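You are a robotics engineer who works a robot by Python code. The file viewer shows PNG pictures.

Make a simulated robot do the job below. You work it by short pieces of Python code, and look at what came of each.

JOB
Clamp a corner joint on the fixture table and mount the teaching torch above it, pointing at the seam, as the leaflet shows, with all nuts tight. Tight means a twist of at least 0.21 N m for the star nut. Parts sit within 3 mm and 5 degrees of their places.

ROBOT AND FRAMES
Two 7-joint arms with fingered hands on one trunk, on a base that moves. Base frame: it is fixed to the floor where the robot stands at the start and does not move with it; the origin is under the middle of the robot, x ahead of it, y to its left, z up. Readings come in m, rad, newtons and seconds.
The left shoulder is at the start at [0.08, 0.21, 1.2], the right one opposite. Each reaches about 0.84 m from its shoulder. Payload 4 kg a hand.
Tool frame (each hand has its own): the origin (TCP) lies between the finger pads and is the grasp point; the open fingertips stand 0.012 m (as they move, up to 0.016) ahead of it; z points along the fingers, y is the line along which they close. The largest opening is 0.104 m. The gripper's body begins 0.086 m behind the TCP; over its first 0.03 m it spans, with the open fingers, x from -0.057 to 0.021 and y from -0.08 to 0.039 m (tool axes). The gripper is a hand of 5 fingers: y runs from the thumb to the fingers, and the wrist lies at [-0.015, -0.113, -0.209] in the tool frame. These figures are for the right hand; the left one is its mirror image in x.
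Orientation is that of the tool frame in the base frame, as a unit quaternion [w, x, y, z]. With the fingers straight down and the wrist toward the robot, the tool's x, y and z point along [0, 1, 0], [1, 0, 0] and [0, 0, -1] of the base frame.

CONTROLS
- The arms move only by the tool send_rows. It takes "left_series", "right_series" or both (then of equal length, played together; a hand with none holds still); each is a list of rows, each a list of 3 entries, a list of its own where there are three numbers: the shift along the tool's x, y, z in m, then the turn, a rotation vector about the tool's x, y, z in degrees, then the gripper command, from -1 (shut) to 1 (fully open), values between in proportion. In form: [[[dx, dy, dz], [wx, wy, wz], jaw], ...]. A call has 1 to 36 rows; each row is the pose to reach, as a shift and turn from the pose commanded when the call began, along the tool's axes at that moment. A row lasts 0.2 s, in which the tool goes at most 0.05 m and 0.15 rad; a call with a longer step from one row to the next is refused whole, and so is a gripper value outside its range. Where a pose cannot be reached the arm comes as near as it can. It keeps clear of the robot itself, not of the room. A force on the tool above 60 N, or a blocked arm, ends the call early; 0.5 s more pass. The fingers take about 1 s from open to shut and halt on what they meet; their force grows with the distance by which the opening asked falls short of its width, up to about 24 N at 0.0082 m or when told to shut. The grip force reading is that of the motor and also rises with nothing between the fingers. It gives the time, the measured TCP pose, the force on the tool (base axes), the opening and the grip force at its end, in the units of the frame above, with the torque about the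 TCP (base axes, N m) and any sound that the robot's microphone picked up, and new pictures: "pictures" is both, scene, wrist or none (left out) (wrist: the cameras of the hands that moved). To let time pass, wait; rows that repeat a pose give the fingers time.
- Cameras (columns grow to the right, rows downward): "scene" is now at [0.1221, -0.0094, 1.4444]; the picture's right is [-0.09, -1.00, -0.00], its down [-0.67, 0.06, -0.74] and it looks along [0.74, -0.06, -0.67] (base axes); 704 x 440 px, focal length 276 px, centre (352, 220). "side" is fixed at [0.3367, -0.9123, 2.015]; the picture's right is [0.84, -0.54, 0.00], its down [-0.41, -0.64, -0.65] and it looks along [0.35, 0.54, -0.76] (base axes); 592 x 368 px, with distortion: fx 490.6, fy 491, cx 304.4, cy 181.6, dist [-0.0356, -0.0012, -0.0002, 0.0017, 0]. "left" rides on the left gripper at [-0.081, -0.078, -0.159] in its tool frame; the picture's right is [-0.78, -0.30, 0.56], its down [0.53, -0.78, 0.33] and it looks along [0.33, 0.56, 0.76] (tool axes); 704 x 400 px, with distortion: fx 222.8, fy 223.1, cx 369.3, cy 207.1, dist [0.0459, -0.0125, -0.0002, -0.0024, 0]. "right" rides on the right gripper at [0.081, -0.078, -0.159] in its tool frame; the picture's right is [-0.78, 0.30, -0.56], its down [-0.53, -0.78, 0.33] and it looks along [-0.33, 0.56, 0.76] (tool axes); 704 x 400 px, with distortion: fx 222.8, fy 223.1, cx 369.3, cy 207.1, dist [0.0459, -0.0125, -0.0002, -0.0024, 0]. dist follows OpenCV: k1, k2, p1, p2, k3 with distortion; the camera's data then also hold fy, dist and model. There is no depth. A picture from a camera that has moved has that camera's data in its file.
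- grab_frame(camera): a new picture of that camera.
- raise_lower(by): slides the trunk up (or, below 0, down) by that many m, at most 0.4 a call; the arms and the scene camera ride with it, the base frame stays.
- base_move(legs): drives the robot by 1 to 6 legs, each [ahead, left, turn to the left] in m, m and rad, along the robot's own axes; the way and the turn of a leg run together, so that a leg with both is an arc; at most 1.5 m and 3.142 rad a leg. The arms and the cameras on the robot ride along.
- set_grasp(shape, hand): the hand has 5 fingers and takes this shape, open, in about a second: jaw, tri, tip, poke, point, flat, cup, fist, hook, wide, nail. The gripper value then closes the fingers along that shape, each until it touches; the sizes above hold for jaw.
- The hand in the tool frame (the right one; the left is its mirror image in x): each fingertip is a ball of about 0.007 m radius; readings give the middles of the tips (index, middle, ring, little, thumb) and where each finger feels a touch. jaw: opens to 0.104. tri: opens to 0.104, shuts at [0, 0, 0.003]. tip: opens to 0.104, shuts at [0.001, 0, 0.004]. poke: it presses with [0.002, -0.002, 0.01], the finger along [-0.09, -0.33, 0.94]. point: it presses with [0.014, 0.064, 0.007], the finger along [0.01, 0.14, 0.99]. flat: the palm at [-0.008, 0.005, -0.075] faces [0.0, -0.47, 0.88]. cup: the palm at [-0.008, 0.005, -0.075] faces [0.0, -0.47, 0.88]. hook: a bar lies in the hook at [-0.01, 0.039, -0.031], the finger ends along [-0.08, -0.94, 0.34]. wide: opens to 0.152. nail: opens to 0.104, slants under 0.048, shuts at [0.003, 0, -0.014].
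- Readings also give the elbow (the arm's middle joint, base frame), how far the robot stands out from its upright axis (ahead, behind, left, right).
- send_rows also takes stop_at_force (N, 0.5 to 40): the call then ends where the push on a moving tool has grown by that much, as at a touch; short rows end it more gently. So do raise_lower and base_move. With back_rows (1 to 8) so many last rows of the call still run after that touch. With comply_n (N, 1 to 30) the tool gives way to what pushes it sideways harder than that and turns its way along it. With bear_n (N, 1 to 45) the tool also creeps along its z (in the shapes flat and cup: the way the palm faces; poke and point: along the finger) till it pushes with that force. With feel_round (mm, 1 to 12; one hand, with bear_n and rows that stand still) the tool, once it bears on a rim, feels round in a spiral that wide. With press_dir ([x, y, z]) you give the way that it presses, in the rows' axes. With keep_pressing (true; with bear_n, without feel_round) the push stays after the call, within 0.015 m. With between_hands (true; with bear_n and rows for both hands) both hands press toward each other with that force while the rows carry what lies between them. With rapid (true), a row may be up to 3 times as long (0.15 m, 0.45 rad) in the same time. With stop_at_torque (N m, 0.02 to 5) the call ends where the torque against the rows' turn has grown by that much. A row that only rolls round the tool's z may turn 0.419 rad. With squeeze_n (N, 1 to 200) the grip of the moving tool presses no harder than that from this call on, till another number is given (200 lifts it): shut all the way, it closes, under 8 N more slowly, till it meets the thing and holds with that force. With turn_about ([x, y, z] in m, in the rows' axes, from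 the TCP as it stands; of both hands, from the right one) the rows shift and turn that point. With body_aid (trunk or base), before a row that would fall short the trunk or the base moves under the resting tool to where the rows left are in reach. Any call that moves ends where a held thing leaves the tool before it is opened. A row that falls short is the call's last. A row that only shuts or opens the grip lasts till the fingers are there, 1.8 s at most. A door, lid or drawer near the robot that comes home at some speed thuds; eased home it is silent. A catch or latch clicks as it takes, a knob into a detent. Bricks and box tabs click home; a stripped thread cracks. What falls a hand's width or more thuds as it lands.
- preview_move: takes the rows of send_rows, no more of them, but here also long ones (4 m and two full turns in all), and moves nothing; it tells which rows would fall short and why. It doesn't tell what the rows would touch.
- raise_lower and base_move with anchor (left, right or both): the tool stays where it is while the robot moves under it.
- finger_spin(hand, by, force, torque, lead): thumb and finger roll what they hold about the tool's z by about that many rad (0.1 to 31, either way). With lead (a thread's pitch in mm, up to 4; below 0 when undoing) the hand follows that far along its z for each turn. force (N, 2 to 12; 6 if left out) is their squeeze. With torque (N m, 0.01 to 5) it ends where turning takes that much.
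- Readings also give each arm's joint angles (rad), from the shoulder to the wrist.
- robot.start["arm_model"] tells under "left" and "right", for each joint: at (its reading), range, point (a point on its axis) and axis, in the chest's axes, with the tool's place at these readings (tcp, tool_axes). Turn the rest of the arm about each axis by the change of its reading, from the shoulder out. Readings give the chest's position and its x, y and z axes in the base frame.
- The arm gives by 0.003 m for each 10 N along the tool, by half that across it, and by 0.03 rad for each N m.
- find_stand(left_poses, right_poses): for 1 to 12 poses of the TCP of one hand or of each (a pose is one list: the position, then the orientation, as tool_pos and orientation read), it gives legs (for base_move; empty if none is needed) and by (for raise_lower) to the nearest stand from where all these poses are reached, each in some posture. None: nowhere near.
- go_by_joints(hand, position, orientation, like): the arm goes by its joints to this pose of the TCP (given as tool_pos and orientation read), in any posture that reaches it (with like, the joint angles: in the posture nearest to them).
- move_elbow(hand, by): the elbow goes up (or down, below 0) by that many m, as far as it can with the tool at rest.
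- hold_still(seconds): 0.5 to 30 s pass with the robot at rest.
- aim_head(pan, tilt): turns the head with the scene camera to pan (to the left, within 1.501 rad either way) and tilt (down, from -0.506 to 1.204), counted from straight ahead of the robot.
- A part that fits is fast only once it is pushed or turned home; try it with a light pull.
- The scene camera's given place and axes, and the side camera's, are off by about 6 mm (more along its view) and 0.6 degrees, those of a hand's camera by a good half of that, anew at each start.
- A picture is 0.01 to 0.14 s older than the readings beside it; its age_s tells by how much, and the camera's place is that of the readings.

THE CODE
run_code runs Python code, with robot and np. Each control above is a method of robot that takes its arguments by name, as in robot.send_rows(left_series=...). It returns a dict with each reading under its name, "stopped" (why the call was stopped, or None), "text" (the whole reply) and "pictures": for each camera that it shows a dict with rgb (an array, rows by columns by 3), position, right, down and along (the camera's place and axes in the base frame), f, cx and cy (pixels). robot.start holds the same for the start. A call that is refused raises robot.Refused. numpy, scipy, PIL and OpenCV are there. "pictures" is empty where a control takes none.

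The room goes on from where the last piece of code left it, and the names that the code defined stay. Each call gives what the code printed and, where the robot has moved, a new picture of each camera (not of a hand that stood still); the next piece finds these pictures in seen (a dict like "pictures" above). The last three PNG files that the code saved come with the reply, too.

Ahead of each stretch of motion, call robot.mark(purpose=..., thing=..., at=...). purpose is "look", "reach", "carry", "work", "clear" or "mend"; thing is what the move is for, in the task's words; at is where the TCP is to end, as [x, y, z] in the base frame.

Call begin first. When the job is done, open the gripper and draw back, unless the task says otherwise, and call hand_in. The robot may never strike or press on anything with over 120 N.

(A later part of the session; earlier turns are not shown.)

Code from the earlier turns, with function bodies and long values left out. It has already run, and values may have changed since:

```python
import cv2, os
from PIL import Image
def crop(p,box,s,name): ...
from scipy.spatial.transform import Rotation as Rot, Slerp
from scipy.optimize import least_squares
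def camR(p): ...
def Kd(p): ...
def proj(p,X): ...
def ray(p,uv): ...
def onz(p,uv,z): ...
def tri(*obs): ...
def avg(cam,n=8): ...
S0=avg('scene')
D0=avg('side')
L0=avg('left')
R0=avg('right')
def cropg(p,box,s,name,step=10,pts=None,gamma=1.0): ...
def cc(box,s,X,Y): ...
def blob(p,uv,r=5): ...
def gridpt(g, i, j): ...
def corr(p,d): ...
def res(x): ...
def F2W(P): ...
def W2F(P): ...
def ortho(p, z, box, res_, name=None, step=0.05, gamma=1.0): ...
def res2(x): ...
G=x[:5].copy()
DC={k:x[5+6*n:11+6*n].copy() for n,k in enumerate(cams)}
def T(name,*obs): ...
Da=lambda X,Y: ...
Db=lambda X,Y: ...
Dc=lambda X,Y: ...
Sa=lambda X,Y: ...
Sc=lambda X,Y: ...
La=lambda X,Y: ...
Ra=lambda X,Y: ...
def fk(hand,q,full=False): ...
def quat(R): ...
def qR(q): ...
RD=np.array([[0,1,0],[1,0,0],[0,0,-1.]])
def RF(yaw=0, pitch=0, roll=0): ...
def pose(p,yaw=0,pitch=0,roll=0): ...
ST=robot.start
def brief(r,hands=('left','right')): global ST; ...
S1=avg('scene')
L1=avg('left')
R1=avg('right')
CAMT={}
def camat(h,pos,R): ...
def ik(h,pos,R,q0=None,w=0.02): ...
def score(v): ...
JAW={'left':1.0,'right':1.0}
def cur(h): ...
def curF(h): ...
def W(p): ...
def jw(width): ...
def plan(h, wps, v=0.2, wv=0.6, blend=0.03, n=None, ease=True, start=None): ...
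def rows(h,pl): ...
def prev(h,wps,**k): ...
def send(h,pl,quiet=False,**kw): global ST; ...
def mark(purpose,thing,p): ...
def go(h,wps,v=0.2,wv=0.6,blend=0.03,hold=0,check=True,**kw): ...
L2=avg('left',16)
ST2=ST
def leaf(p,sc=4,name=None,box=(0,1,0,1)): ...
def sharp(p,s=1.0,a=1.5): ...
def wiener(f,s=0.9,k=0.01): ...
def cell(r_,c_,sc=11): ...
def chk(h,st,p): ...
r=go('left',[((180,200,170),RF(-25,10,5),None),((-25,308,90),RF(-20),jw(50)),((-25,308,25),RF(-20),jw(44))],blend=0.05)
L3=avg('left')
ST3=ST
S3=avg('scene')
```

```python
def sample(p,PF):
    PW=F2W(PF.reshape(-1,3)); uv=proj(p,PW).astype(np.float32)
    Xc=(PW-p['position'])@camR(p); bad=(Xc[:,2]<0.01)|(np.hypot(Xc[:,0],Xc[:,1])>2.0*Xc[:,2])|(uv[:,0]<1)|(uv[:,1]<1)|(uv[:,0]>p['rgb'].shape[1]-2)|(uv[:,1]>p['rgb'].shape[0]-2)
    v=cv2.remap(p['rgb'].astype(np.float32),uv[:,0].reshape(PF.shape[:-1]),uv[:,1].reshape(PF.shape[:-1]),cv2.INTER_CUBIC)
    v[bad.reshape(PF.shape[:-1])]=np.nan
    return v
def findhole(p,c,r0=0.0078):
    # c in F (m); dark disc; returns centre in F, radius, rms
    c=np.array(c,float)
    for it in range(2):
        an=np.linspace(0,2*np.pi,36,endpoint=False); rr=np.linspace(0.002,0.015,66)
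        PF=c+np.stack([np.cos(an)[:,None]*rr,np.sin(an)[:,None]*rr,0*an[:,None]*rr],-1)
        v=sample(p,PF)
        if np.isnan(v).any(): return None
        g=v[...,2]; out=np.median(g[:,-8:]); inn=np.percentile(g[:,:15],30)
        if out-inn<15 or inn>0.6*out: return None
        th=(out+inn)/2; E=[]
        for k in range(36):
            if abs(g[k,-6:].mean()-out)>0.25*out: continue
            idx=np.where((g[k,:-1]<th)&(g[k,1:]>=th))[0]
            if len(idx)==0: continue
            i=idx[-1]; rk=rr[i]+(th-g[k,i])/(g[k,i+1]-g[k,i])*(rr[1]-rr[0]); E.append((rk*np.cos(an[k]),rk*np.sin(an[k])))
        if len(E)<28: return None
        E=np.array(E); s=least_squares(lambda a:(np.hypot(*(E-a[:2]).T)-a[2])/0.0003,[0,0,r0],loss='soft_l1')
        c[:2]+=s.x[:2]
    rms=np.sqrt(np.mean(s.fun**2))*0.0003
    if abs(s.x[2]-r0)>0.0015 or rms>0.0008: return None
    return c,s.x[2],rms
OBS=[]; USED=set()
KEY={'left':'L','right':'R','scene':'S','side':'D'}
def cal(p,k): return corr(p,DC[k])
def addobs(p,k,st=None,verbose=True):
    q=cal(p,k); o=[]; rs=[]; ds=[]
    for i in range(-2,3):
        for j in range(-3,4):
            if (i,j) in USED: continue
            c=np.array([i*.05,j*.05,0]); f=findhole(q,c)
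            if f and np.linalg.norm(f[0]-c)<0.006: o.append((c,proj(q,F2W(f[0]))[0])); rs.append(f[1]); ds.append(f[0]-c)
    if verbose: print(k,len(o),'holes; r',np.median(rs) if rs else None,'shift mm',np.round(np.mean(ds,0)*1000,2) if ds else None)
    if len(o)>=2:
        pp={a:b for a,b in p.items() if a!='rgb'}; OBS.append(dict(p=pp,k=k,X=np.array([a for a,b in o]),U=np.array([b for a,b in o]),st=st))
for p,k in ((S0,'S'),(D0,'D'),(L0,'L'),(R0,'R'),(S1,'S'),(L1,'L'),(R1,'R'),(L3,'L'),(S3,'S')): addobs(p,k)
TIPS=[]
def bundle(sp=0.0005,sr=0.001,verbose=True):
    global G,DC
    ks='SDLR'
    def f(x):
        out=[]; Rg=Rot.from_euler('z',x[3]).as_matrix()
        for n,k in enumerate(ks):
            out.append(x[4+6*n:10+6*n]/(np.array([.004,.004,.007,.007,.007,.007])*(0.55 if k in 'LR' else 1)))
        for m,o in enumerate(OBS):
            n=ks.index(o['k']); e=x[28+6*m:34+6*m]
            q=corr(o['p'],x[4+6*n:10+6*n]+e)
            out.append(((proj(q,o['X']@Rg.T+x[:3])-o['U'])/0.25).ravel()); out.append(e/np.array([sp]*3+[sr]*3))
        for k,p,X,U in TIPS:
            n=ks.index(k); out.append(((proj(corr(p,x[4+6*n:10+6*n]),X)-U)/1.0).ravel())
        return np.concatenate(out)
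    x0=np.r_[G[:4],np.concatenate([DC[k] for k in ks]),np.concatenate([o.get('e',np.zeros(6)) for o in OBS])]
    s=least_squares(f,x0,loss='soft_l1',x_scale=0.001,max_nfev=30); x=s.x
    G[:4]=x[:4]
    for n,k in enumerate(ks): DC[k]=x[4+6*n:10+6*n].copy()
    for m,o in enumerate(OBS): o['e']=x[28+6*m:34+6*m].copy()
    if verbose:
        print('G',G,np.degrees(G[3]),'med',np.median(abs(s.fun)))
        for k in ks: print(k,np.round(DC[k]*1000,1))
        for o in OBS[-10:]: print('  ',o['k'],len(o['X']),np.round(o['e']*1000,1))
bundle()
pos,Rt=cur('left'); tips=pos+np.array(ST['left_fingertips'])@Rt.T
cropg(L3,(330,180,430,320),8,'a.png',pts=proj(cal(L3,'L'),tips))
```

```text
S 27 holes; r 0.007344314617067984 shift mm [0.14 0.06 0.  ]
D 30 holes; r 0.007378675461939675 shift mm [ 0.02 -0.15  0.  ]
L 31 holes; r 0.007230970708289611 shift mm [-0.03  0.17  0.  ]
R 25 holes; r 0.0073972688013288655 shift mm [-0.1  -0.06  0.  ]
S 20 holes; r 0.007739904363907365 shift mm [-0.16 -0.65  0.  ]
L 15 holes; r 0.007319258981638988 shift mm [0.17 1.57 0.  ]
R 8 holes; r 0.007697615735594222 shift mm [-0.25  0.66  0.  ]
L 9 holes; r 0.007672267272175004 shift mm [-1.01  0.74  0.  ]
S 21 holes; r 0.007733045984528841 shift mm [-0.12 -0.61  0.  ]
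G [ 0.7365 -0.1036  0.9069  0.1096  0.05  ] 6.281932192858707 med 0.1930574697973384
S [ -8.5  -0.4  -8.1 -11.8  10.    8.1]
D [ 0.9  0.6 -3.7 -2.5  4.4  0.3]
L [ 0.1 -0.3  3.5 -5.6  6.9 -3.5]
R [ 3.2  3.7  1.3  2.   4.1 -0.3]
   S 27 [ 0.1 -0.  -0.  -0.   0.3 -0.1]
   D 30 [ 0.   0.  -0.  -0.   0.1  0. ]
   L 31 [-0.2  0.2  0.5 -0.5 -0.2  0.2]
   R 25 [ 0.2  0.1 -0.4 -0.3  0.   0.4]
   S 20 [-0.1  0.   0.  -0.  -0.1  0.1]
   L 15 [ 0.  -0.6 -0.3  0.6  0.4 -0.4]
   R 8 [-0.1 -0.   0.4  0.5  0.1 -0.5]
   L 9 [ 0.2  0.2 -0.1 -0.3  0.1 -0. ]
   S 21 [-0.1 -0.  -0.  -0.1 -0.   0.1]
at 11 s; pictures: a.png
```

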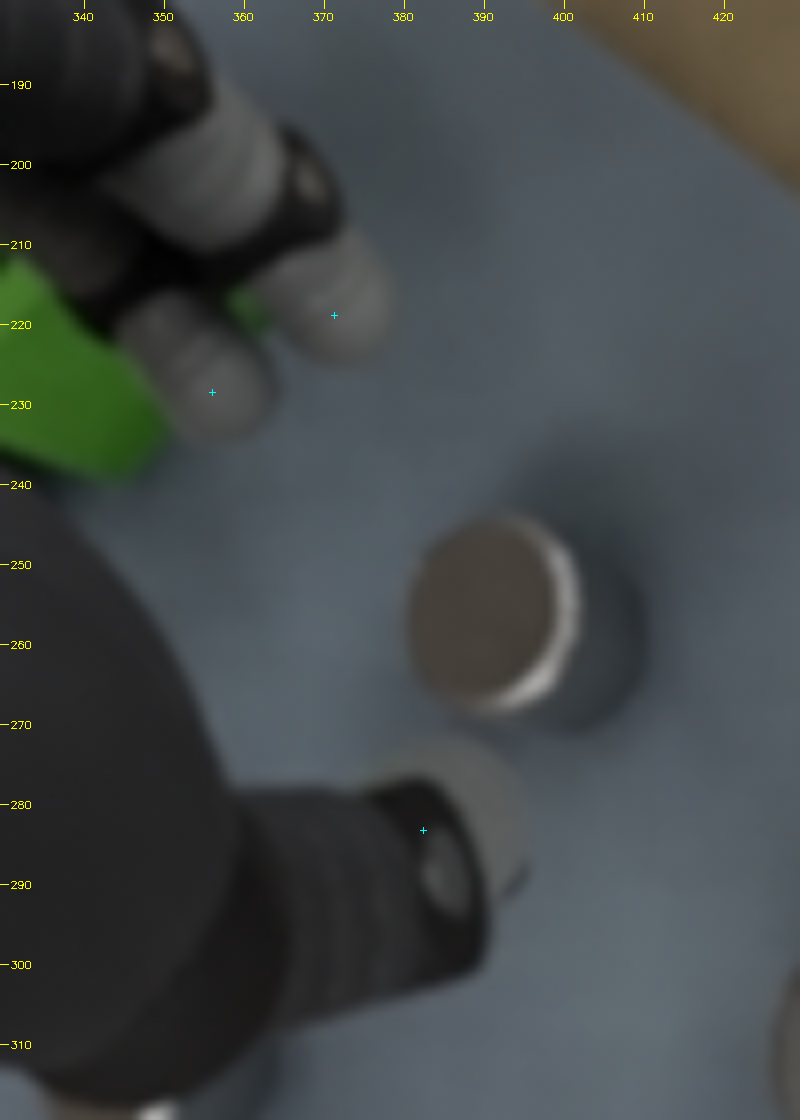

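```python
TIPS.append(('L',{a:b for a,b in L3.items() if a!='rgb'},tips[:2],np.array([(371.3,217.6),(356.6,227.6)])))
bundle()
def T(name,*obs):
    X,e=tri(*obs); print(name,np.round(W2F(X)*1000,1),' res',np.round(np.array(e).ravel(),1)); return W2F(X)*1000
D=cal(D0,'D'); L=cal(L0,'L'); S=cal(S0,'S'); Rr=cal(R0,'R')
def circ(c,r,n=40): 
    a=np.linspace(0,2*np.pi,n,endpoint=False); return np.array(c)+np.c_[r*np.cos(a),r*np.sin(a),0*a]
Lc=cal(L3,'L'); l3=lambda X,Y:(Lc,cc((250,0),3,X,Y))
T('p1',Da(428,736),La(298,1044),(Lc,(389.8,255.5)))
T('p2',Da(289,810),La(353,1152),l3(571,939))
T('p4',Da(196,708),l3(389,1134))
T('p3',Da(331,640),La(201,1114))
a=ortho(Lc,-0.013,(-0.12,0.0,0.28,0.41),0.0002,step=0.01); b=ortho(cal(S3,'S'),-0.013,(-0.12,0.0,0.28,0.41),0.0002,step=0.01)
Image.fromarray(np.hstack([a,b])).save('a.png')
```

```text
G [ 0.7359 -0.103   0.9068  0.1096  0.05  ] 6.2779702758874185 med 0.18909620215026735
S [ -9.1   0.1  -8.5 -11.9  10.1   8.1]
D [ 0.5  0.6 -3.5 -2.5  4.1  0.5]
L [-0.   0.6  3.3 -5.5  6.6 -3.4]
R [ 2.5  3.9  0.9  2.   4.1 -0.2]
   S 27 [ 0.1  0.  -0.  -0.   0.3 -0.1]
   D 30 [ 0.   0.  -0.  -0.   0.1  0. ]
   L 31 [-0.2  0.2  0.6 -0.5 -0.2  0.2]
   R 25 [ 0.2  0.2 -0.4 -0.3  0.   0.4]
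   S 20 [-0.1  0.   0.  -0.  -0.2  0.1]
   L 15 [-0.  -0.6 -0.2  0.7  0.3 -0.4]
   R 8 [-0.1 -0.1  0.4  0.5  0.1 -0.4]
   L 9 [ 0.2  0.2 -0.1 -0.3  0.2 -0. ]
   S 21 [-0.1 -0.  -0.  -0.1 -0.1  0.1]
p1 [-24.6 308.9 -12.1]  res [-0.1  0.1 -0.6 -0.2  0.9 -0.1]
p2 [-89.6 309.2 -12.7]  res [-0.2  0.2 -0.6 -0.6  0.9  0.3]
p4 [-88.2 385.6 -14.3]  res [-0.1  0.  -0.1 -0.5]
p3 [-25.7 382.7 -12.2]  res [-0.1  0.1 -0.1 -0.1]
at 11 s; pictures: a.png
```

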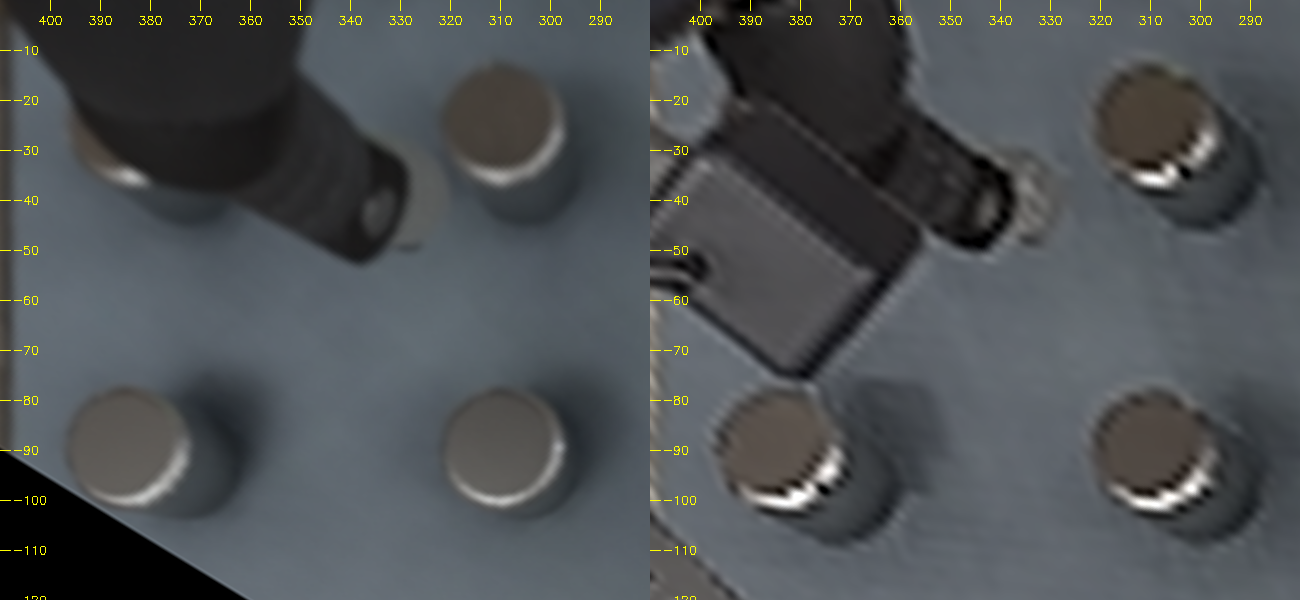

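```python
PINS=[(-24.7,309.7),(-89.7,309.7),(-24.7,384.7),(-89.6,384.7)]
r=go('left',[((-24.7,309.7,5),RF(-20)),((-24.7,309.7,-19),RF(-20))],v=0.1,blend=0.01)
def grip(h,sq=15,j=-1,n=1,**kw):
    r=robot.send_rows(**{h+'_series':[[[0,0,0],[0,0,0],j]]*n},squeeze_n=sq,**kw); JAW[h]=j; brief(r,(h,)); print('  tips',np.round(np.array(r[h+'_fingertips'])[[0,1,4]]*1000,1).tolist()); return r
mark('reach','stop pin',(-24.7,309.7,-19))
r=grip('left',15,n=2)
L4=avg('left',4)
cropg(L4,(310,180,450,320),5,'a.png')
```

```text
t 12.4 stopped: None
  left F [-23.7 310.6 -19.3] ypr [-19.9   0.2   0.3] f [0.3, -0.2, -0.1] tq [-0.01, -0.02, -0.01] w 0.0427 gf 0.0 q [-0.031, 0.051, 0.66, 1.871, 0.492, -1.518, -0.908]
  > left joints allow a turn about the tool's z of: [0.873, -4.363]
t 14.5 stopped: None
  left F [-23.7 310.4 -19.7] ypr [-19.9   0.2   0.3] f [0.1, -1.2, 0.3] tq [0.02, -0.02, 0.03] w 0.0168 gf 11.2 q [-0.033, 0.049, 0.658, 1.871, 0.494, -1.515, -0.906]
  > left_touch: [[-0.0058, 0.01, 0.0042], [0.0061, 0.0114, 0.0035], -, -, [0.0009, -0.0128, 0.0028]]
  > left joints allow a turn about the tool's z of: [0.873, -4.363]
  tips [[-8.9, 12.7, 4.1], [9.1, 15.0, 4.2], [0.5, -18.3, 2.7]]
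at 15 s; pictures: scene, left, side, a.png
```

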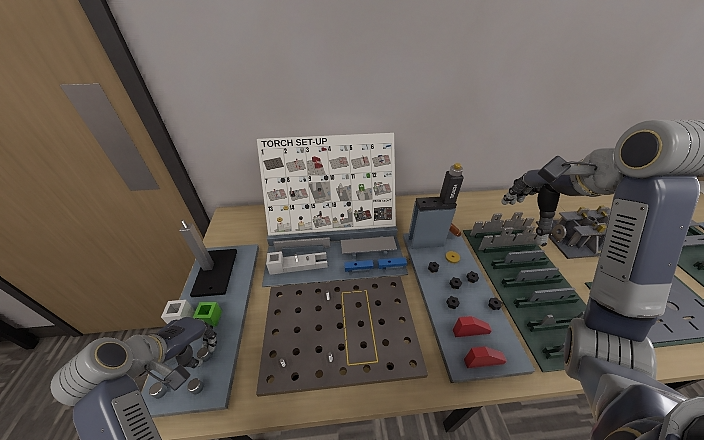

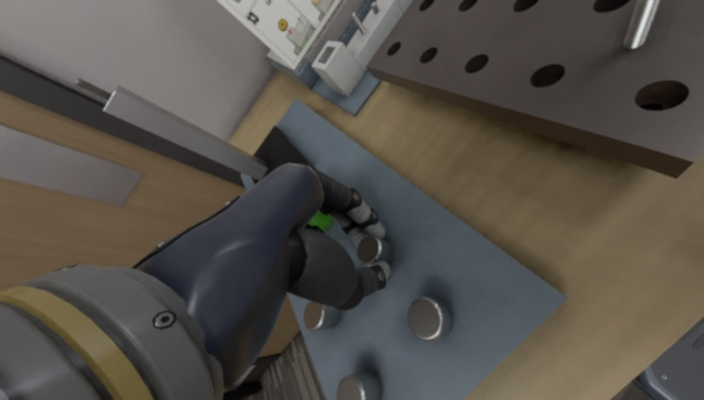

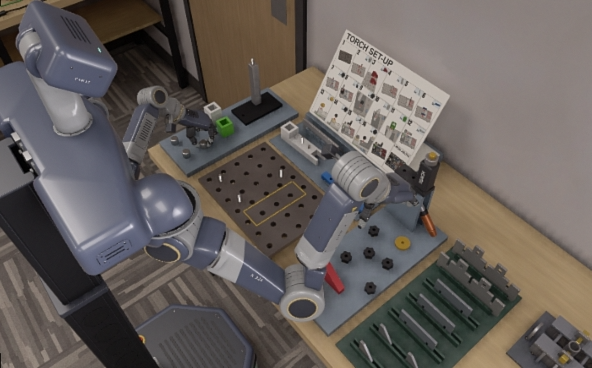

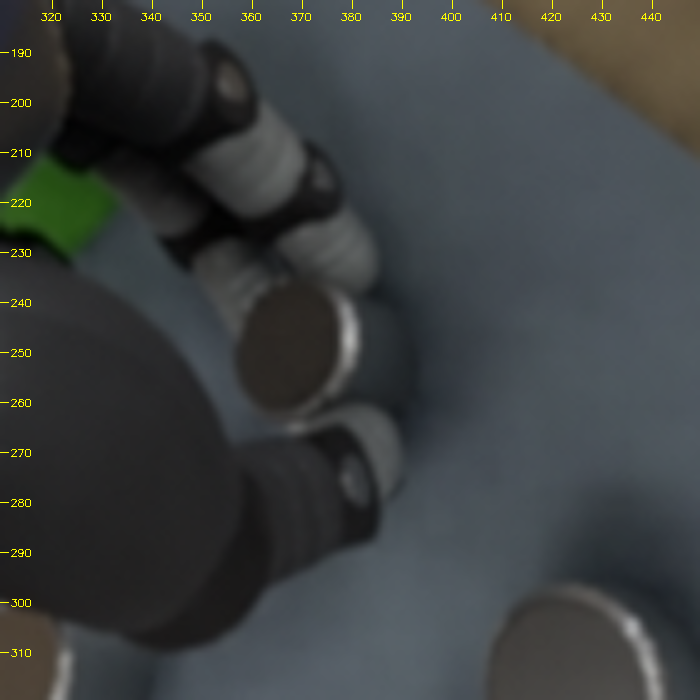

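```python
CT={'left':[], 'right':[]}
def addct(h,st,p):
    Rt=qR(st[h+'_orientation']); CT[h].append(np.r_[Rt.T@(p['position']-st[h+'_tool_pos']),Rot.from_matrix(CAMT[h][1].T@Rt.T@camR(p)).as_rotvec()])
addct('left',robot.start,L0); addct('right',robot.start,R0); addct('left',ST2,L2); addct('left',ST3,L3); addct('left',ST,L4); CT['left'].append(np.r_[CAMT['left'][0],0,0,0]); CT['right'].append(np.r_[CAMT['right'][0],0,0,0])
def toolcam(h,p):
    m=np.mean(CT[h],0); q=dict(p); q['position']=m[:3]; q['right'],q['down'],q['along']=(CAMT[h][1]@Rot.from_rotvec(m[3:]).as_matrix()).T
    return cal(q,KEY[h])
print('pin in tool',onz(toolcam('left',L4),[(367.7,249.3)],-0.0067)*1000)
p0=curF('left')
mark('carry','stop pin',(100,-50,14))
r=go('left',[(p0+[0,0,30],None)],v=0.1)
r=go('left',[(p0+[0,-10,95],None),((60,60,95),RF(-40)),((100,-50,80),RF(-45)),((100,-50,45),RF(-45))],blend=0.04)
def snap(h,n=4,add=True):
    p=avg(h,n); addct(h,ST,p)
    if add: addobs(p,KEY[h],ST)
    return p
L5=snap('left'); S5=avg('scene',4)
cropg(L5,(310,180,450,320),6,'a.png',pts=proj(cal(L5,'L'),[W((100,-50,0))]))
u=proj(cal(S5,'S'),W((100,-50,20)))[0].astype(int); cropg(S5,(u[0]-40,u[1]-40,u[0]+40,u[1]+30),8,'b.png',pts=proj(cal(S5,'S'),[W((100,-50,0))]))
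```

```text
pin in tool [[-0.2147 -3.0126 -6.7   ]]
t 15.9 stopped: None
  left F [-23.4 310.7  10.9] ypr [-19.9   0.2   0.3] f [-0.4, 0.1, -1.3] tq [-0.02, 0.0, 0.0] w 0.0166 gf 15.1 q [-0.016, 0.112, 0.66, 1.934, 0.464, -1.63, -0.881]
  > left_touch: [[-0.006, 0.0102, 0.004], [0.0073, 0.01, 0.0028], -, -, [0.0003, -0.0124, 0.0024]]
  > left joints allow a turn about the tool's z of: [0.698, -4.363]
t 19.2 stopped: None
  left F [101.5 -51.   45.9] ypr [-44.9  -0.    0. ] f [0.6, -0.1, -1.2] tq [0.0, 0.0, -0.01] w 0.016 gf 15.3 q [-0.578, 0.597, 0.232, 1.415, 0.129, -1.407, -0.421]
  > left_touch: [[-0.005, 0.01, 0.0032], [0.0081, 0.0107, 0.0032], -, -, [0.0021, -0.0118, 0.0031]]
  > left joints allow a turn about the tool's z of: [1.745, -2.443]
L 11 holes; r 0.0077440799136239665 shift mm [-0.75  1.44  0.  ]
at 19 s; pictures: scene, left, side, a.png, b.png
```

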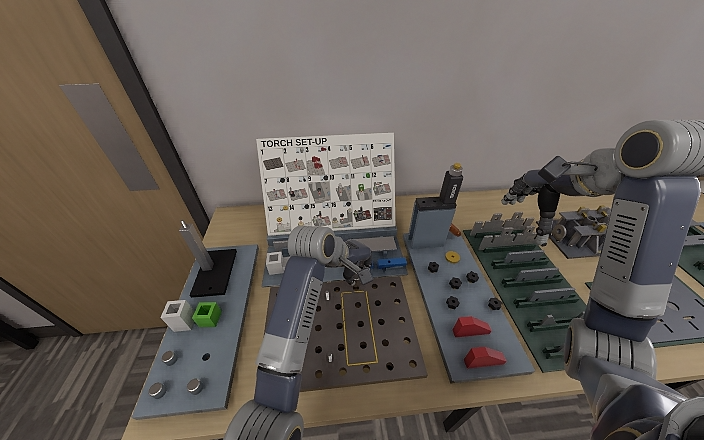

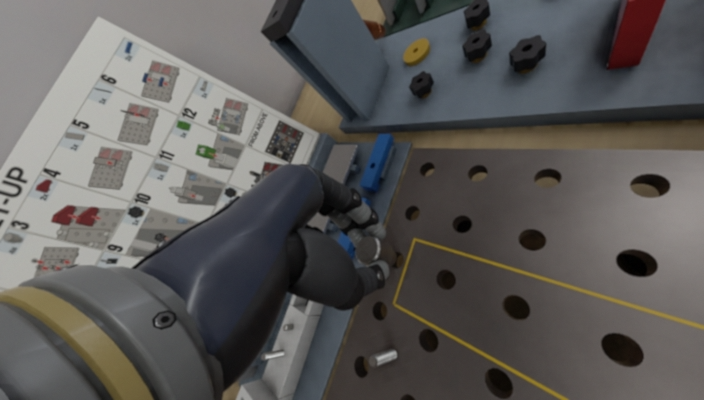

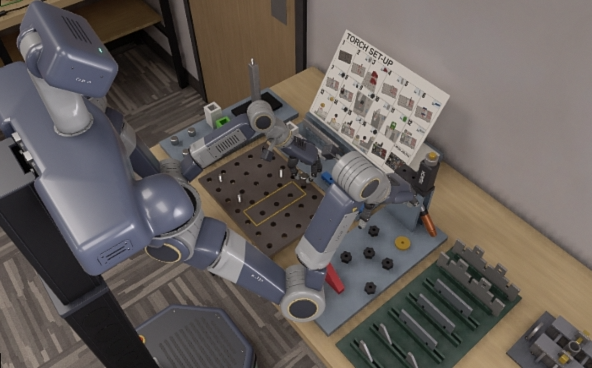

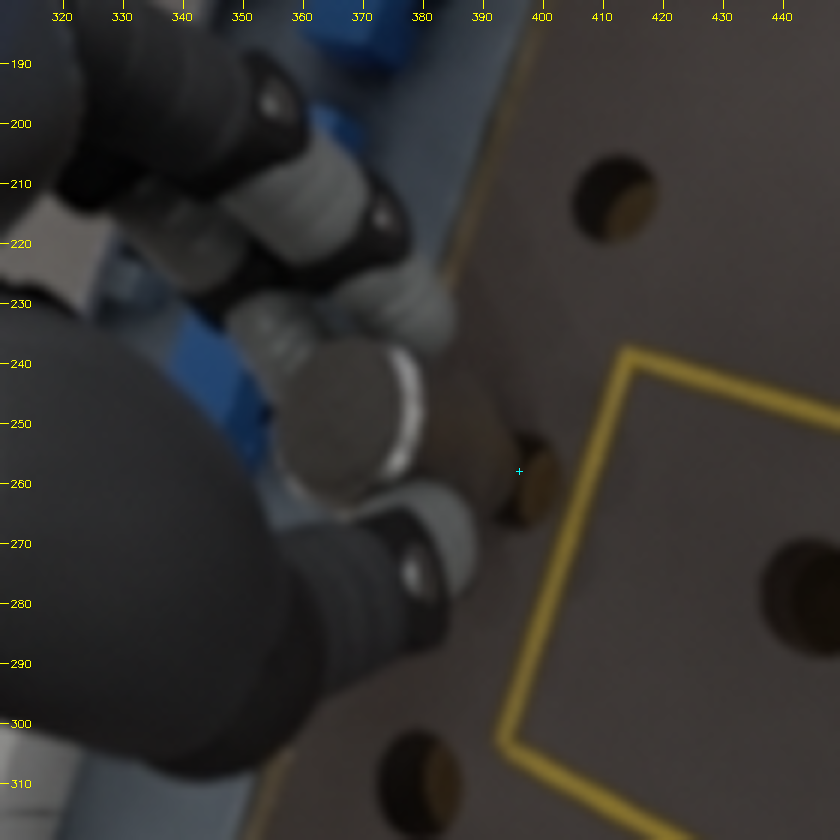

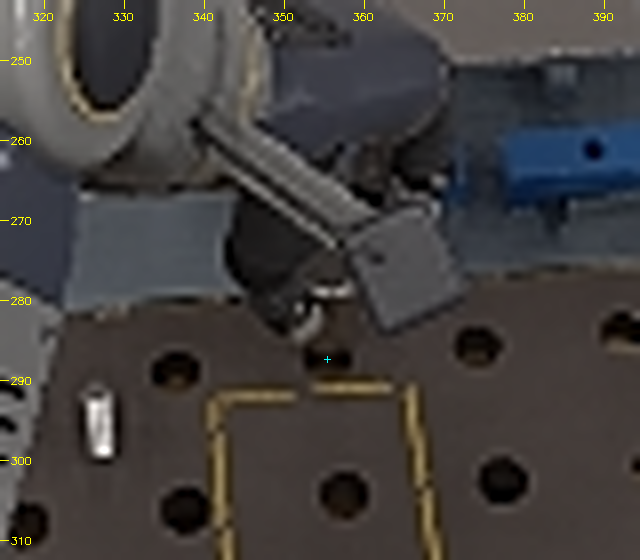

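```python
addobs(L4,'L'); OBS[-1],OBS[-2]=OBS[-2],OBS[-1]
bundle()
def pnp(p,k,o=None,sp=0.0006,sr=0.0012):
    o=OBS[-1] if o is None else o
    def f(e): return np.r_[((proj(corr(p,DC[k]+e),F2W(o['X']))-o['U'])/0.25).ravel(),e/np.array([sp]*3+[sr]*3)]
    s=least_squares(f,np.zeros(6),loss='soft_l1',x_scale=0.001); return corr(p,DC[k]+s.x)
def overlay(p,box,s,name,curves,gamma=0.7,ret=False):
    x0,y0,x1,y1=box
    c=cv2.resize(p['rgb'][y0:y1,x0:x1],None,fx=s,fy=s,interpolation=cv2.INTER_CUBIC); c=(255*(c/255.)**gamma).astype(np.uint8)
    cols=[(0,255,255),(255,0,255),(0,255,0),(255,255,0),(255,80,80)]
    for n,X in enumerate(curves):
        for u,v in proj(p,X): cv2.circle(c,(int((u-x0+.5)*s),int((v-y0+.5)*s)),1,cols[n%5],-1)
    if name: Image.fromarray(c).save(name)
    return c
tc=toolcam('left',L5); pt=onz(tc,[(367.5,249.6)],-0.0067)[0]; print(pt*1000)
a=overlay(tc,(340,220,420,280),9,None,[circ(pt,.012),circ(pt+[0,0,.021],.012),circ(pt+[0,0,.041],.007)])
tc=toolcam('left',L4); b=overlay(tc,(340,220,420,280),9,None,[circ(pt,.012),circ(pt+[0,0,.021],.012)])
Image.fromarray(np.hstack([a,b])).save('a.png')
Lq=pnp(L5,'L'); print('pin top in F',W2F(onz(Lq,[(367.5,249.6)],W((0,0,curF('left')[2]+6.7))[2]))*1000, curF('left'))
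D5=avg('side',4); u=proj(cal(D5,'D'),W((100,-50,20)))[0].astype(int); cropg(D5,(u[0]-25,u[1]-25,u[0]+25,u[1]+20),12,'b.png',gamma=.7,pts=proj(cal(D5,'D'),[W((100,-50,0))]))
```

```text
L 4 holes; r 0.007740681994567658 shift mm [0.07 1.2  0.  ]
G [ 0.7369 -0.1016  0.9052  0.1088  0.05  ] 6.236510613732588 med 0.191006771862817
S [-10.8   0.6  -6.7 -12.   10.6   8.5]
D [ 0.2  0.4 -1.3 -2.5  4.4  1.1]
L [-0.3  0.8  5.6 -5.5  6.7 -3. ]
R [0.8 2.9 2.1 1.5 4.2 0.2]
   D 30 [ 0.   0.  -0.  -0.   0.1  0. ]
   L 31 [-0.4  0.3  0.5 -0.5 -0.4  0.5]
   R 25 [ 0.1  0.1 -0.4 -0.3 -0.1  0.5]
   S 20 [-0.   0.   0.   0.  -0.1  0.1]
   L 15 [-0.  -0.6 -0.2  0.8  0.3 -0.2]
   R 8 [-0.  -0.   0.5  0.4  0.3 -0.4]
   L 9 [-0.   0.7 -0.2 -0.1 -0.1  0.1]
   S 21 [-0.1 -0.  -0.  -0.1  0.   0.1]
   L 4 [ 0.4 -0.3 -0.3  0.1  0.4 -0. ]
   L 11 [-0.  -0.1  0.4 -0.3 -0.1 -0.5]
[ 0.083 -2.766 -6.7  ]
pin top in F [[ 98.0384 -50.6938  54.1935]] [100.4048 -52.1854  47.4935]
at 19 s; pictures: a.png, b.png
```

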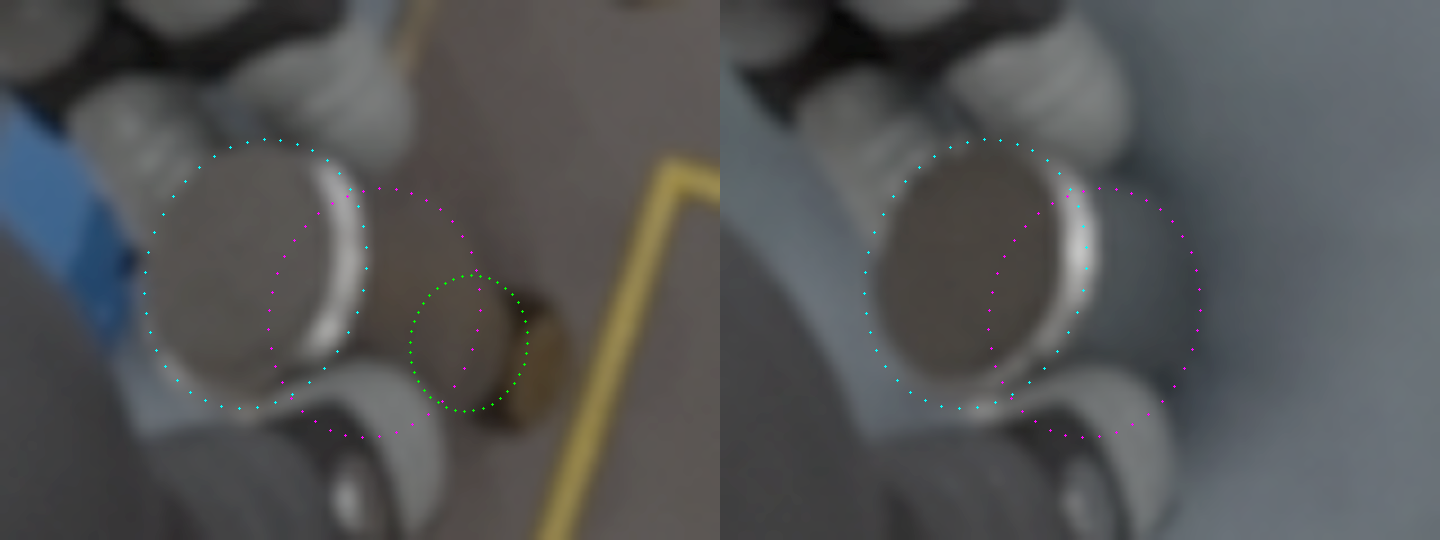

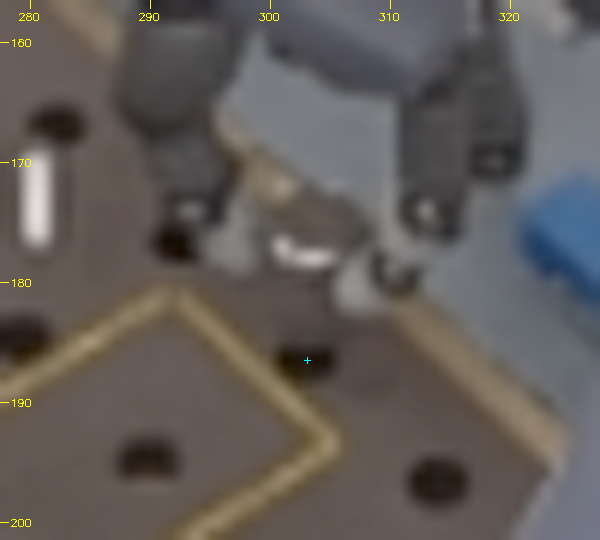

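```python
def line(h,pts,steps,R=None):
    # straight segments through pts (mm, F) with given step sizes (mm per row)
    p0,R0_=cur(h); out=[]; a=curF(h); 
    if not hasattr(steps,'__len__'): steps=[steps]*len(pts)
    for k,(b,s) in enumerate(zip(pts,steps)):
        b=np.array(b,float); n=max(1,int(np.ceil(np.linalg.norm(b-a)/s-1e-6)))
        for i in range(1,n+1):
            Rk=R0_ if R is None else (Slerp([0,1],Rot.from_matrix([R0_,R]))(i/n).as_matrix() if k==0 else R)
            out.append((W(a+(b-a)*i/n),Rk,JAW[h]))
        a=b
    return out
p0=curF('left'); xy=p0[:2]+[0.5,0.6]
r=send('left',line('left',[(*xy,40),(*xy,22),(*xy,13)],[4,3,2]),stop_at_force=5)
L6=avg('left',3); cropg(L6,(320,200,440,300),6,'a.png',gamma=.7)
```

```text
t 22.3 stopped: stopped in row 13 (left hand): the force on the tool changed by as much as was asked; the commanded pose now lies on the row's line, as far along as the tool got
  left F [ 99.2 -51.9  17.8] ypr [-44.8  -0.1   0. ] f [0.0, 0.5, 1.6] tq [-0.07, 0.01, -0.02] w 0.0152 gf 14.5 q [-0.578, 0.553, 0.232, 1.379, 0.143, -1.326, -0.433]
  > left_touch: [[-0.0057, 0.0087, 0.0038], [0.0087, 0.0096, 0.0033], -, -, [0.0014, -0.0126, 0.003]]
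  > left joints allow a turn about the tool's z of: [1.571, -2.443]
  > stopped in row 13 (left hand): the force on the tool changed by as much as was asked; the commanded pose now lies on the row's line, as far along as the tool got
at 22 s; pictures: scene, left, side, a.png
```

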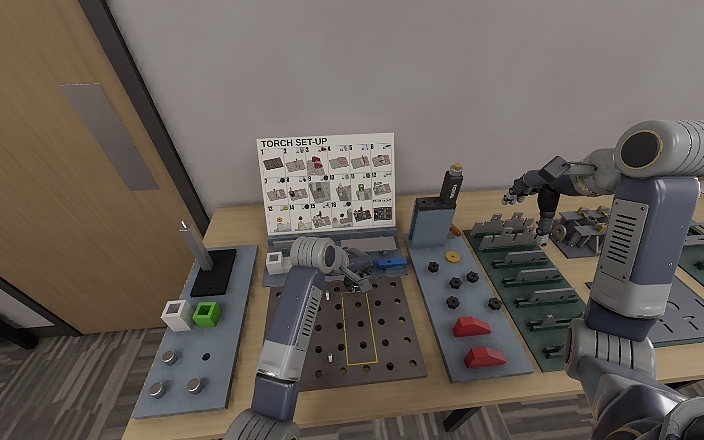

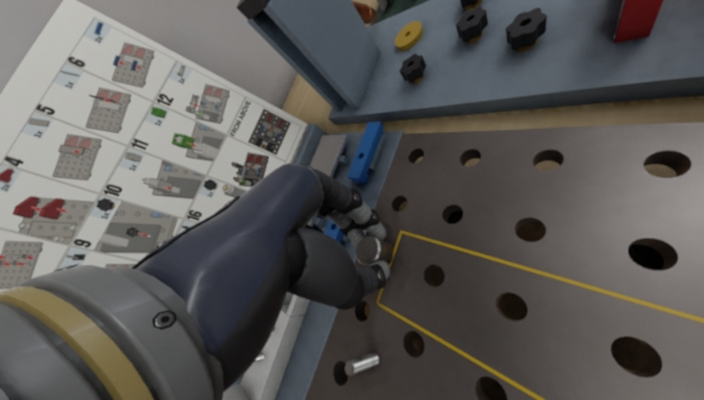

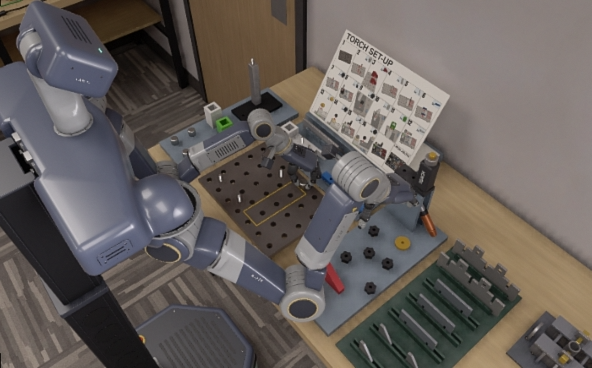

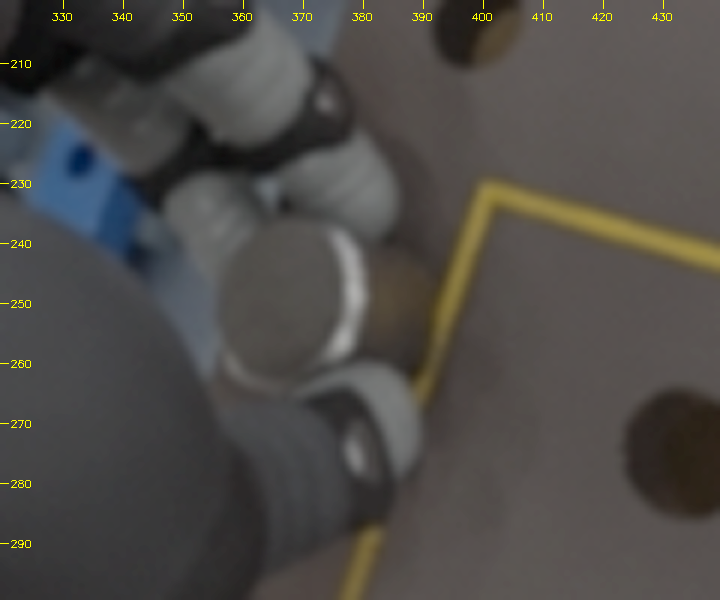

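```python
def release(h,w,n=1,quiet=True):
    global ST
    r=robot.send_rows(**{h+'_series':[[[0,0,0],[0,0,0],jw(w)]]*n}); JAW[h]=jw(w)
    if quiet: ST=r
    else: brief(r,(h,))
    return r
def brief(r,hands=('left','right')):
    global ST
    ST=r
    s='t %.1f'%r['t']+(' STOP: '+r['stopped'][:110] if r['stopped'] else '')
    for h in hands:
        R=Rot.from_euler('z',-G[3]).as_matrix()@qR(r[h+'_orientation'])@RD.T
        s+='\n  %s F %s ypr %s f %s tq %s w %.1f gf %.1f'%(h[0].upper(),np.round(W2F(r[h+'_tool_pos'])*1000,1),np.round(Rot.from_matrix(R).as_euler('ZYX',degrees=True)*[1,-1,1],1),r[h+'_force'],r[h+'_wrist_torque'],r[h+'_grip_width']*1000,r[h+'_gripper_force'])
    print(s)
    known=('t:','left_','right_','trunk travel','robot x','stands out','chest','head pan','left joints allow','right joints allow','stopped in')
    for l in r['text'].split('\n'):
        if not l.startswith(known) or '_touch' in l: print('  >',l)
p0=curF('left')
mark('clear','stop pin',p0+[0,0,40])
release('left',38)
tx,ty=PINS[1]
mark('reach','stop pin',(tx,ty,-18))
r=go('left',[(p0+[0,0,65],None),((-20,200,90),RF(-30),jw(42)),((tx,ty,70),RF(-20)),((tx,ty,12),RF(-20))],blend=0.03)
L7=snap('left'); S7=avg('scene',4); D7=avg('side',4)
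Lq=pnp(L7,'L')
print(curF('left'))
overlay(Lq,(330,200,450,320),6,'a.png',[F2W(circ((tx/1000,ty/1000,-0.013),.012)),F2W(circ((tx/1000,ty/1000,-0.034),.012))])
u=proj(cal(S7,'S'),W((100,-50,10)))[0].astype(int)
a=overlay(cal(S7,'S'),(u[0]-15,u[1]-15,u[0]+15,u[1]+15),16,None,[F2W(circ((.1,-.05,0.021),.012)),F2W(circ((.1,-.05,0),.012))])
u=proj(cal(D7,'D'),W((100,-50,10)))[0].astype(int)
b=overlay(cal(D7,'D'),(u[0]-15,u[1]-15,u[0]+15,u[1]+15),16,None,[F2W(circ((.1,-.05,0.021),.012)),F2W(circ((.1,-.05,0),.012))])
Image.fromarray(np.hstack([a,b])).save('b.png')
```

```text
t 27.4
  L F [-87.9 311.   12.1] ypr [-20.4   0.   -0.3] f [1.0, -0.3, -1.2] tq [0.0, 0.01, 0.02] w 41.5 gf 0.0
L 9 holes; r 0.007527267662967412 shift mm [-0.39  0.46  0.  ]
[-87.8539 311.0151  12.0935]
at 27 s; pictures: scene, left, side, a.png, b.png
```

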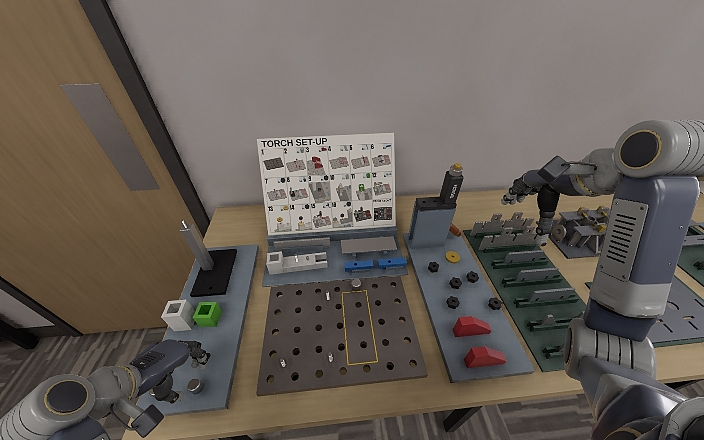

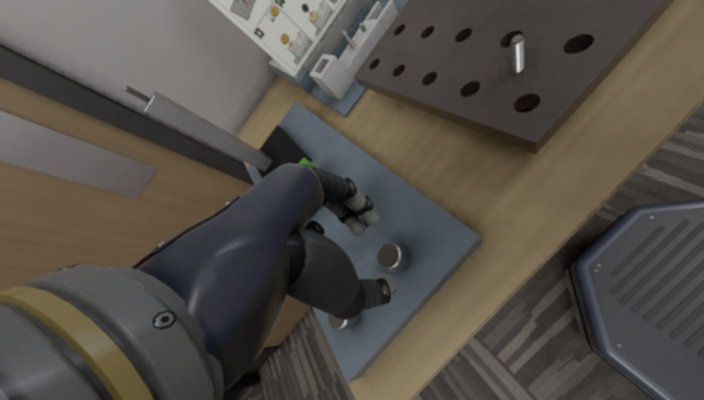

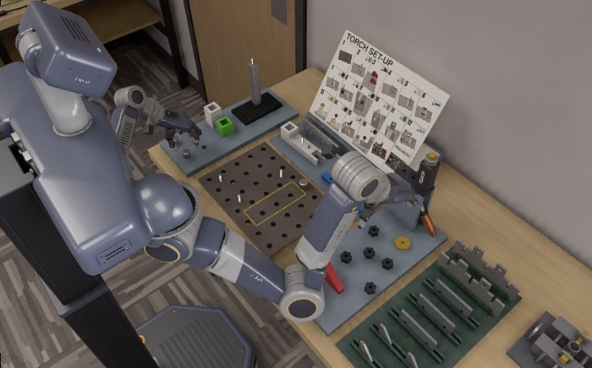

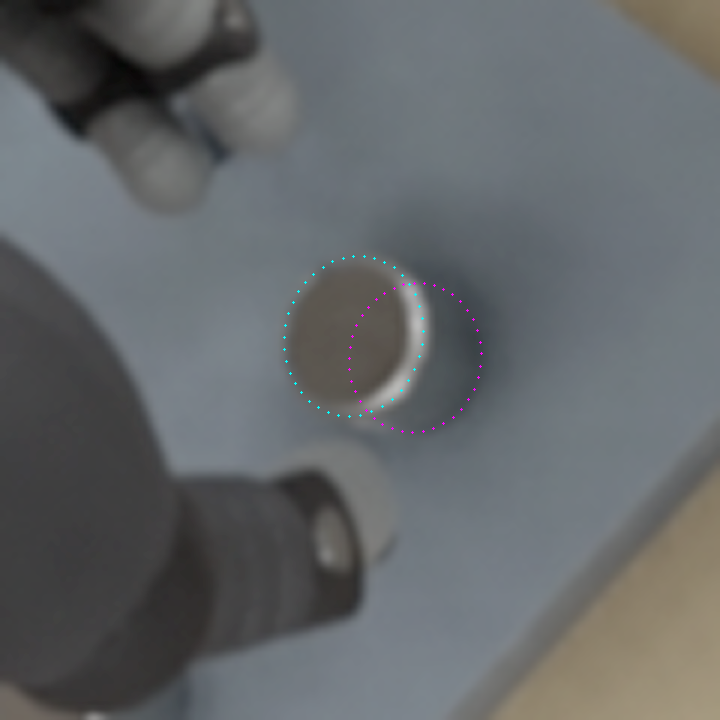

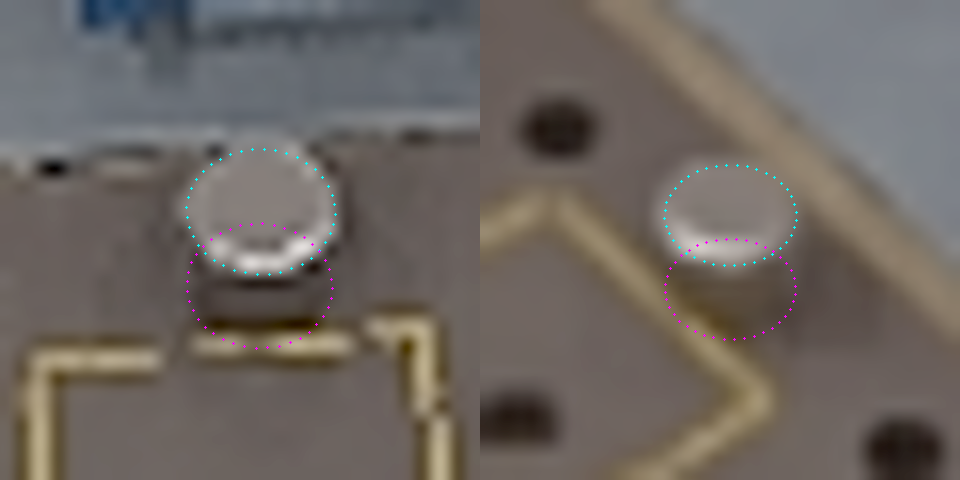

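```python
USED.add((2,-1))
def look(h,n=4,w=0.75,quiet=False):
    # picture from the resting hand; refines the tool pose in ST; returns calibrated camera
    p=avg(h,n); addct(h,ST,p); k=KEY[h]; n0=len(OBS); addobs(p,k,dict(ST),verbose=False)
    nh=len(OBS[-1]['X']) if len(OBS)>n0 else 0
    q=pnp(p,k) if nh else cal(p,k)
    if not nh: w=0.5
    tc=toolcam(h,p); Rt=camR(q)@camR(tc).T; pt=q['position']-Rt@tc['position']
    p0,R0_=cur(h); d=pt-p0
    ST[h+'_tool_pos']=list(p0+w*d); ST[h+'_orientation']=list(quat(Slerp([0,1],Rot.from_matrix([R0_,Rt]))(w).as_matrix()))
    if not quiet: print('  look',nh,'holes; cam-reading',np.round(d*1000,1),'-> F',np.round(curF(h),1))
    q['raw']=p
    return q
def toolF(h,X):  # point(s) in tool frame (mm) -> F (mm)
    p0,R0_=cur(h); return W2F(p0+np.array(X)/1000.@R0_.T)*1000
def inTool(h,P):
    p0,R0_=cur(h); return (W(P)-p0)@R0_*1000
def circF(c,r,n=40): return F2W(circ(np.array(c)/1000.,r/1000.,n))
def pinpick(tx,ty,yaw=-20):
    look('left',2)
    send('left',line('left',[(tx,ty,-8),(tx,ty,-18.5)],[10,6],R=RF(yaw)),quiet=True)
    grip('left',15,n=1)
def pincarry(t,yaw):
    p0=curF('left'); mark('carry','stop pin',(*t,17))
    mid=(0.35*p0[0]+0.65*t[0],t[1]+90,92)
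    go('left',[(p0+[0,0,45],None),(p0+[0,-15,100],None),(mid,RF(yaw*0.8-4)),((*t,80),RF(yaw)),((*t,47),RF(yaw))],blend=0.02,v=0.18)
    q=look('left'); 
    c=toolF('left',(0.7,-1.6,-5)); c2=toolF('left',(0.7,-1.6,17))
    print('pin at',c)
    overlay(q,(335,215,425,285),8,'a.png',[circF(c,12),circF(c2,12),circF((*t,0),7.75)])
    return q
pinpick(-90.2,309.6)
q=pincarry((50,0),-45)
```

```text
look 9 holes; cam-reading [ 1.1 -0.5 -0.2] -> F [-87.1 310.6  11.9]
t 30.4
  L F [-89.8 310.  -18.9] ypr [-19.9  -0.1   0.2] f [0.6, -0.5, 0.2] tq [-0.03, -0.02, 0.04] w 17.0 gf 11.3
  > left_touch: [[-0.0071, 0.0104, 0.0043], [0.0068, 0.0113, 0.0043], -, -, [0.0007, -0.0125, 0.0032]]
  tips [[-10.2, 14.3, 4.0], [9.0, 15.1, 4.1], [0.1, -18.0, 2.6]]
t 33.8
  L F [50.3  1.2 46.8] ypr [-44.9  -0.2   0.2] f [-0.7, 0.0, -1.6] tq [-0.02, 0.01, -0.02] w 15.5 gf 15.1
  > left_touch: [[-0.0064, 0.0088, 0.0037], [0.0071, 0.01, 0.004], -, -, [0.0002, -0.013, 0.0026]]
  look 17 holes; cam-reading [-0.2 -0.2  0.2] -> F [50.1  1.  46.9]
pin at [49.4609  2.6144 51.9333]
at 34 s; pictures: scene, left, side, a.png
```

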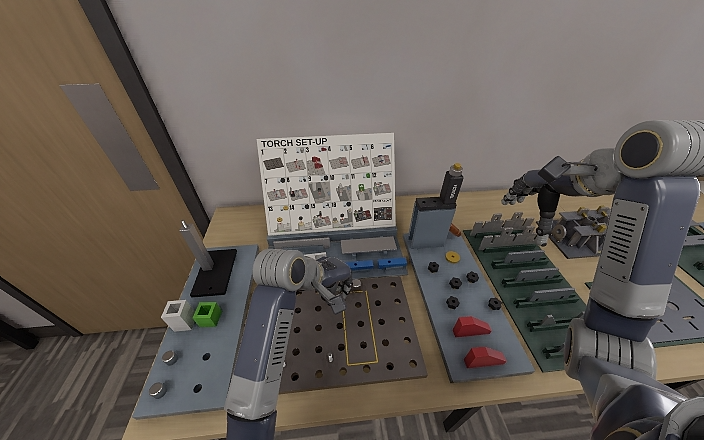

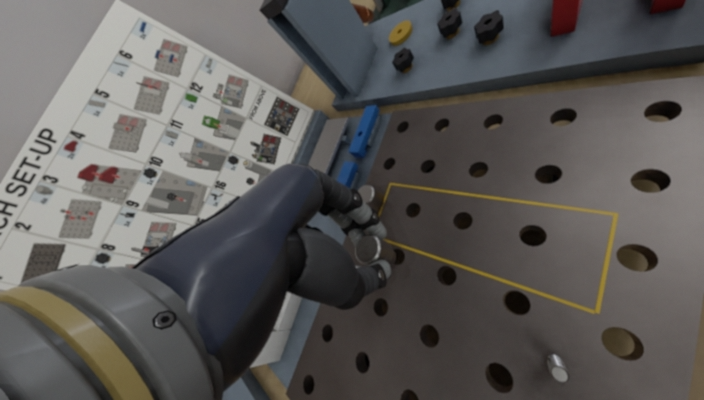

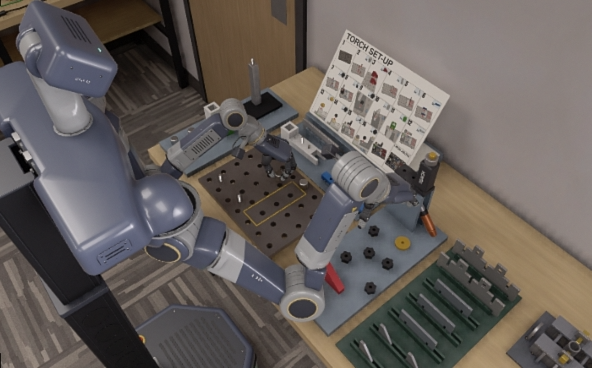

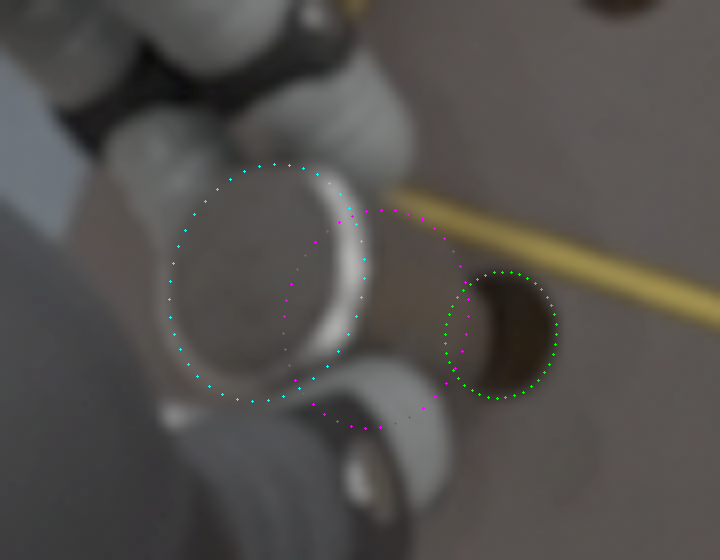

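```python
def pinseat(d):
    p0=curF('left'); xy=p0[:2]+d
    return send('left',line('left',[(*xy,40),(*xy,22),(*xy,13)],[4,4,2]),stop_at_force=5)
r=pinseat([0.3,-2.2])
if curF('left')[2]<19:
    USED.add((1,0))
    p0=curF('left'); mark('clear','stop pin',p0+[0,0,40]); release('left',38)
    tx,ty=-24.9,384.5
    mark('reach','stop pin',(tx,ty,-18))
    r=go('left',[(p0+[0,0,65],None),((-30,250,95),RF(-25),jw(40)),((tx,ty,80),RF(-10)),((tx,ty,12),RF(-10))],blend=0.03)
    q=look('left')
    overlay(q,(300,160,450,320),4,'a.png',[circF((tx,ty,-12.5),12),circF((tx,ty,-34),12)])
```

```text
t 36.8 STOP: stopped in row 12 (left hand): the force on the tool changed by as much as was asked; the commanded pose now l
  L F [49.2 -1.6 17.8] ypr [-44.8  -0.2   0.2] f [0.0, 0.1, -0.6] tq [-0.01, 0.03, 0.0] w 14.2 gf 15.1
  > left_touch: [[-0.0058, 0.0085, 0.0039], [0.0063, 0.0111, 0.0044], -, -, [-0.0001, -0.0125, 0.0034]]
t 42.2
  L F [-24.  386.7   9.3] ypr [-10.  -0.   0.] f [0.0, 0.6, -0.1] tq [-0.01, -0.02, 0.02] w 36.8 gf 0.0
  look 0 holes; cam-reading [-0.9  0.2 -0.9] -> F [-24.4 386.9   8.9]
at 42 s; pictures: scene, left, side, a.png
```

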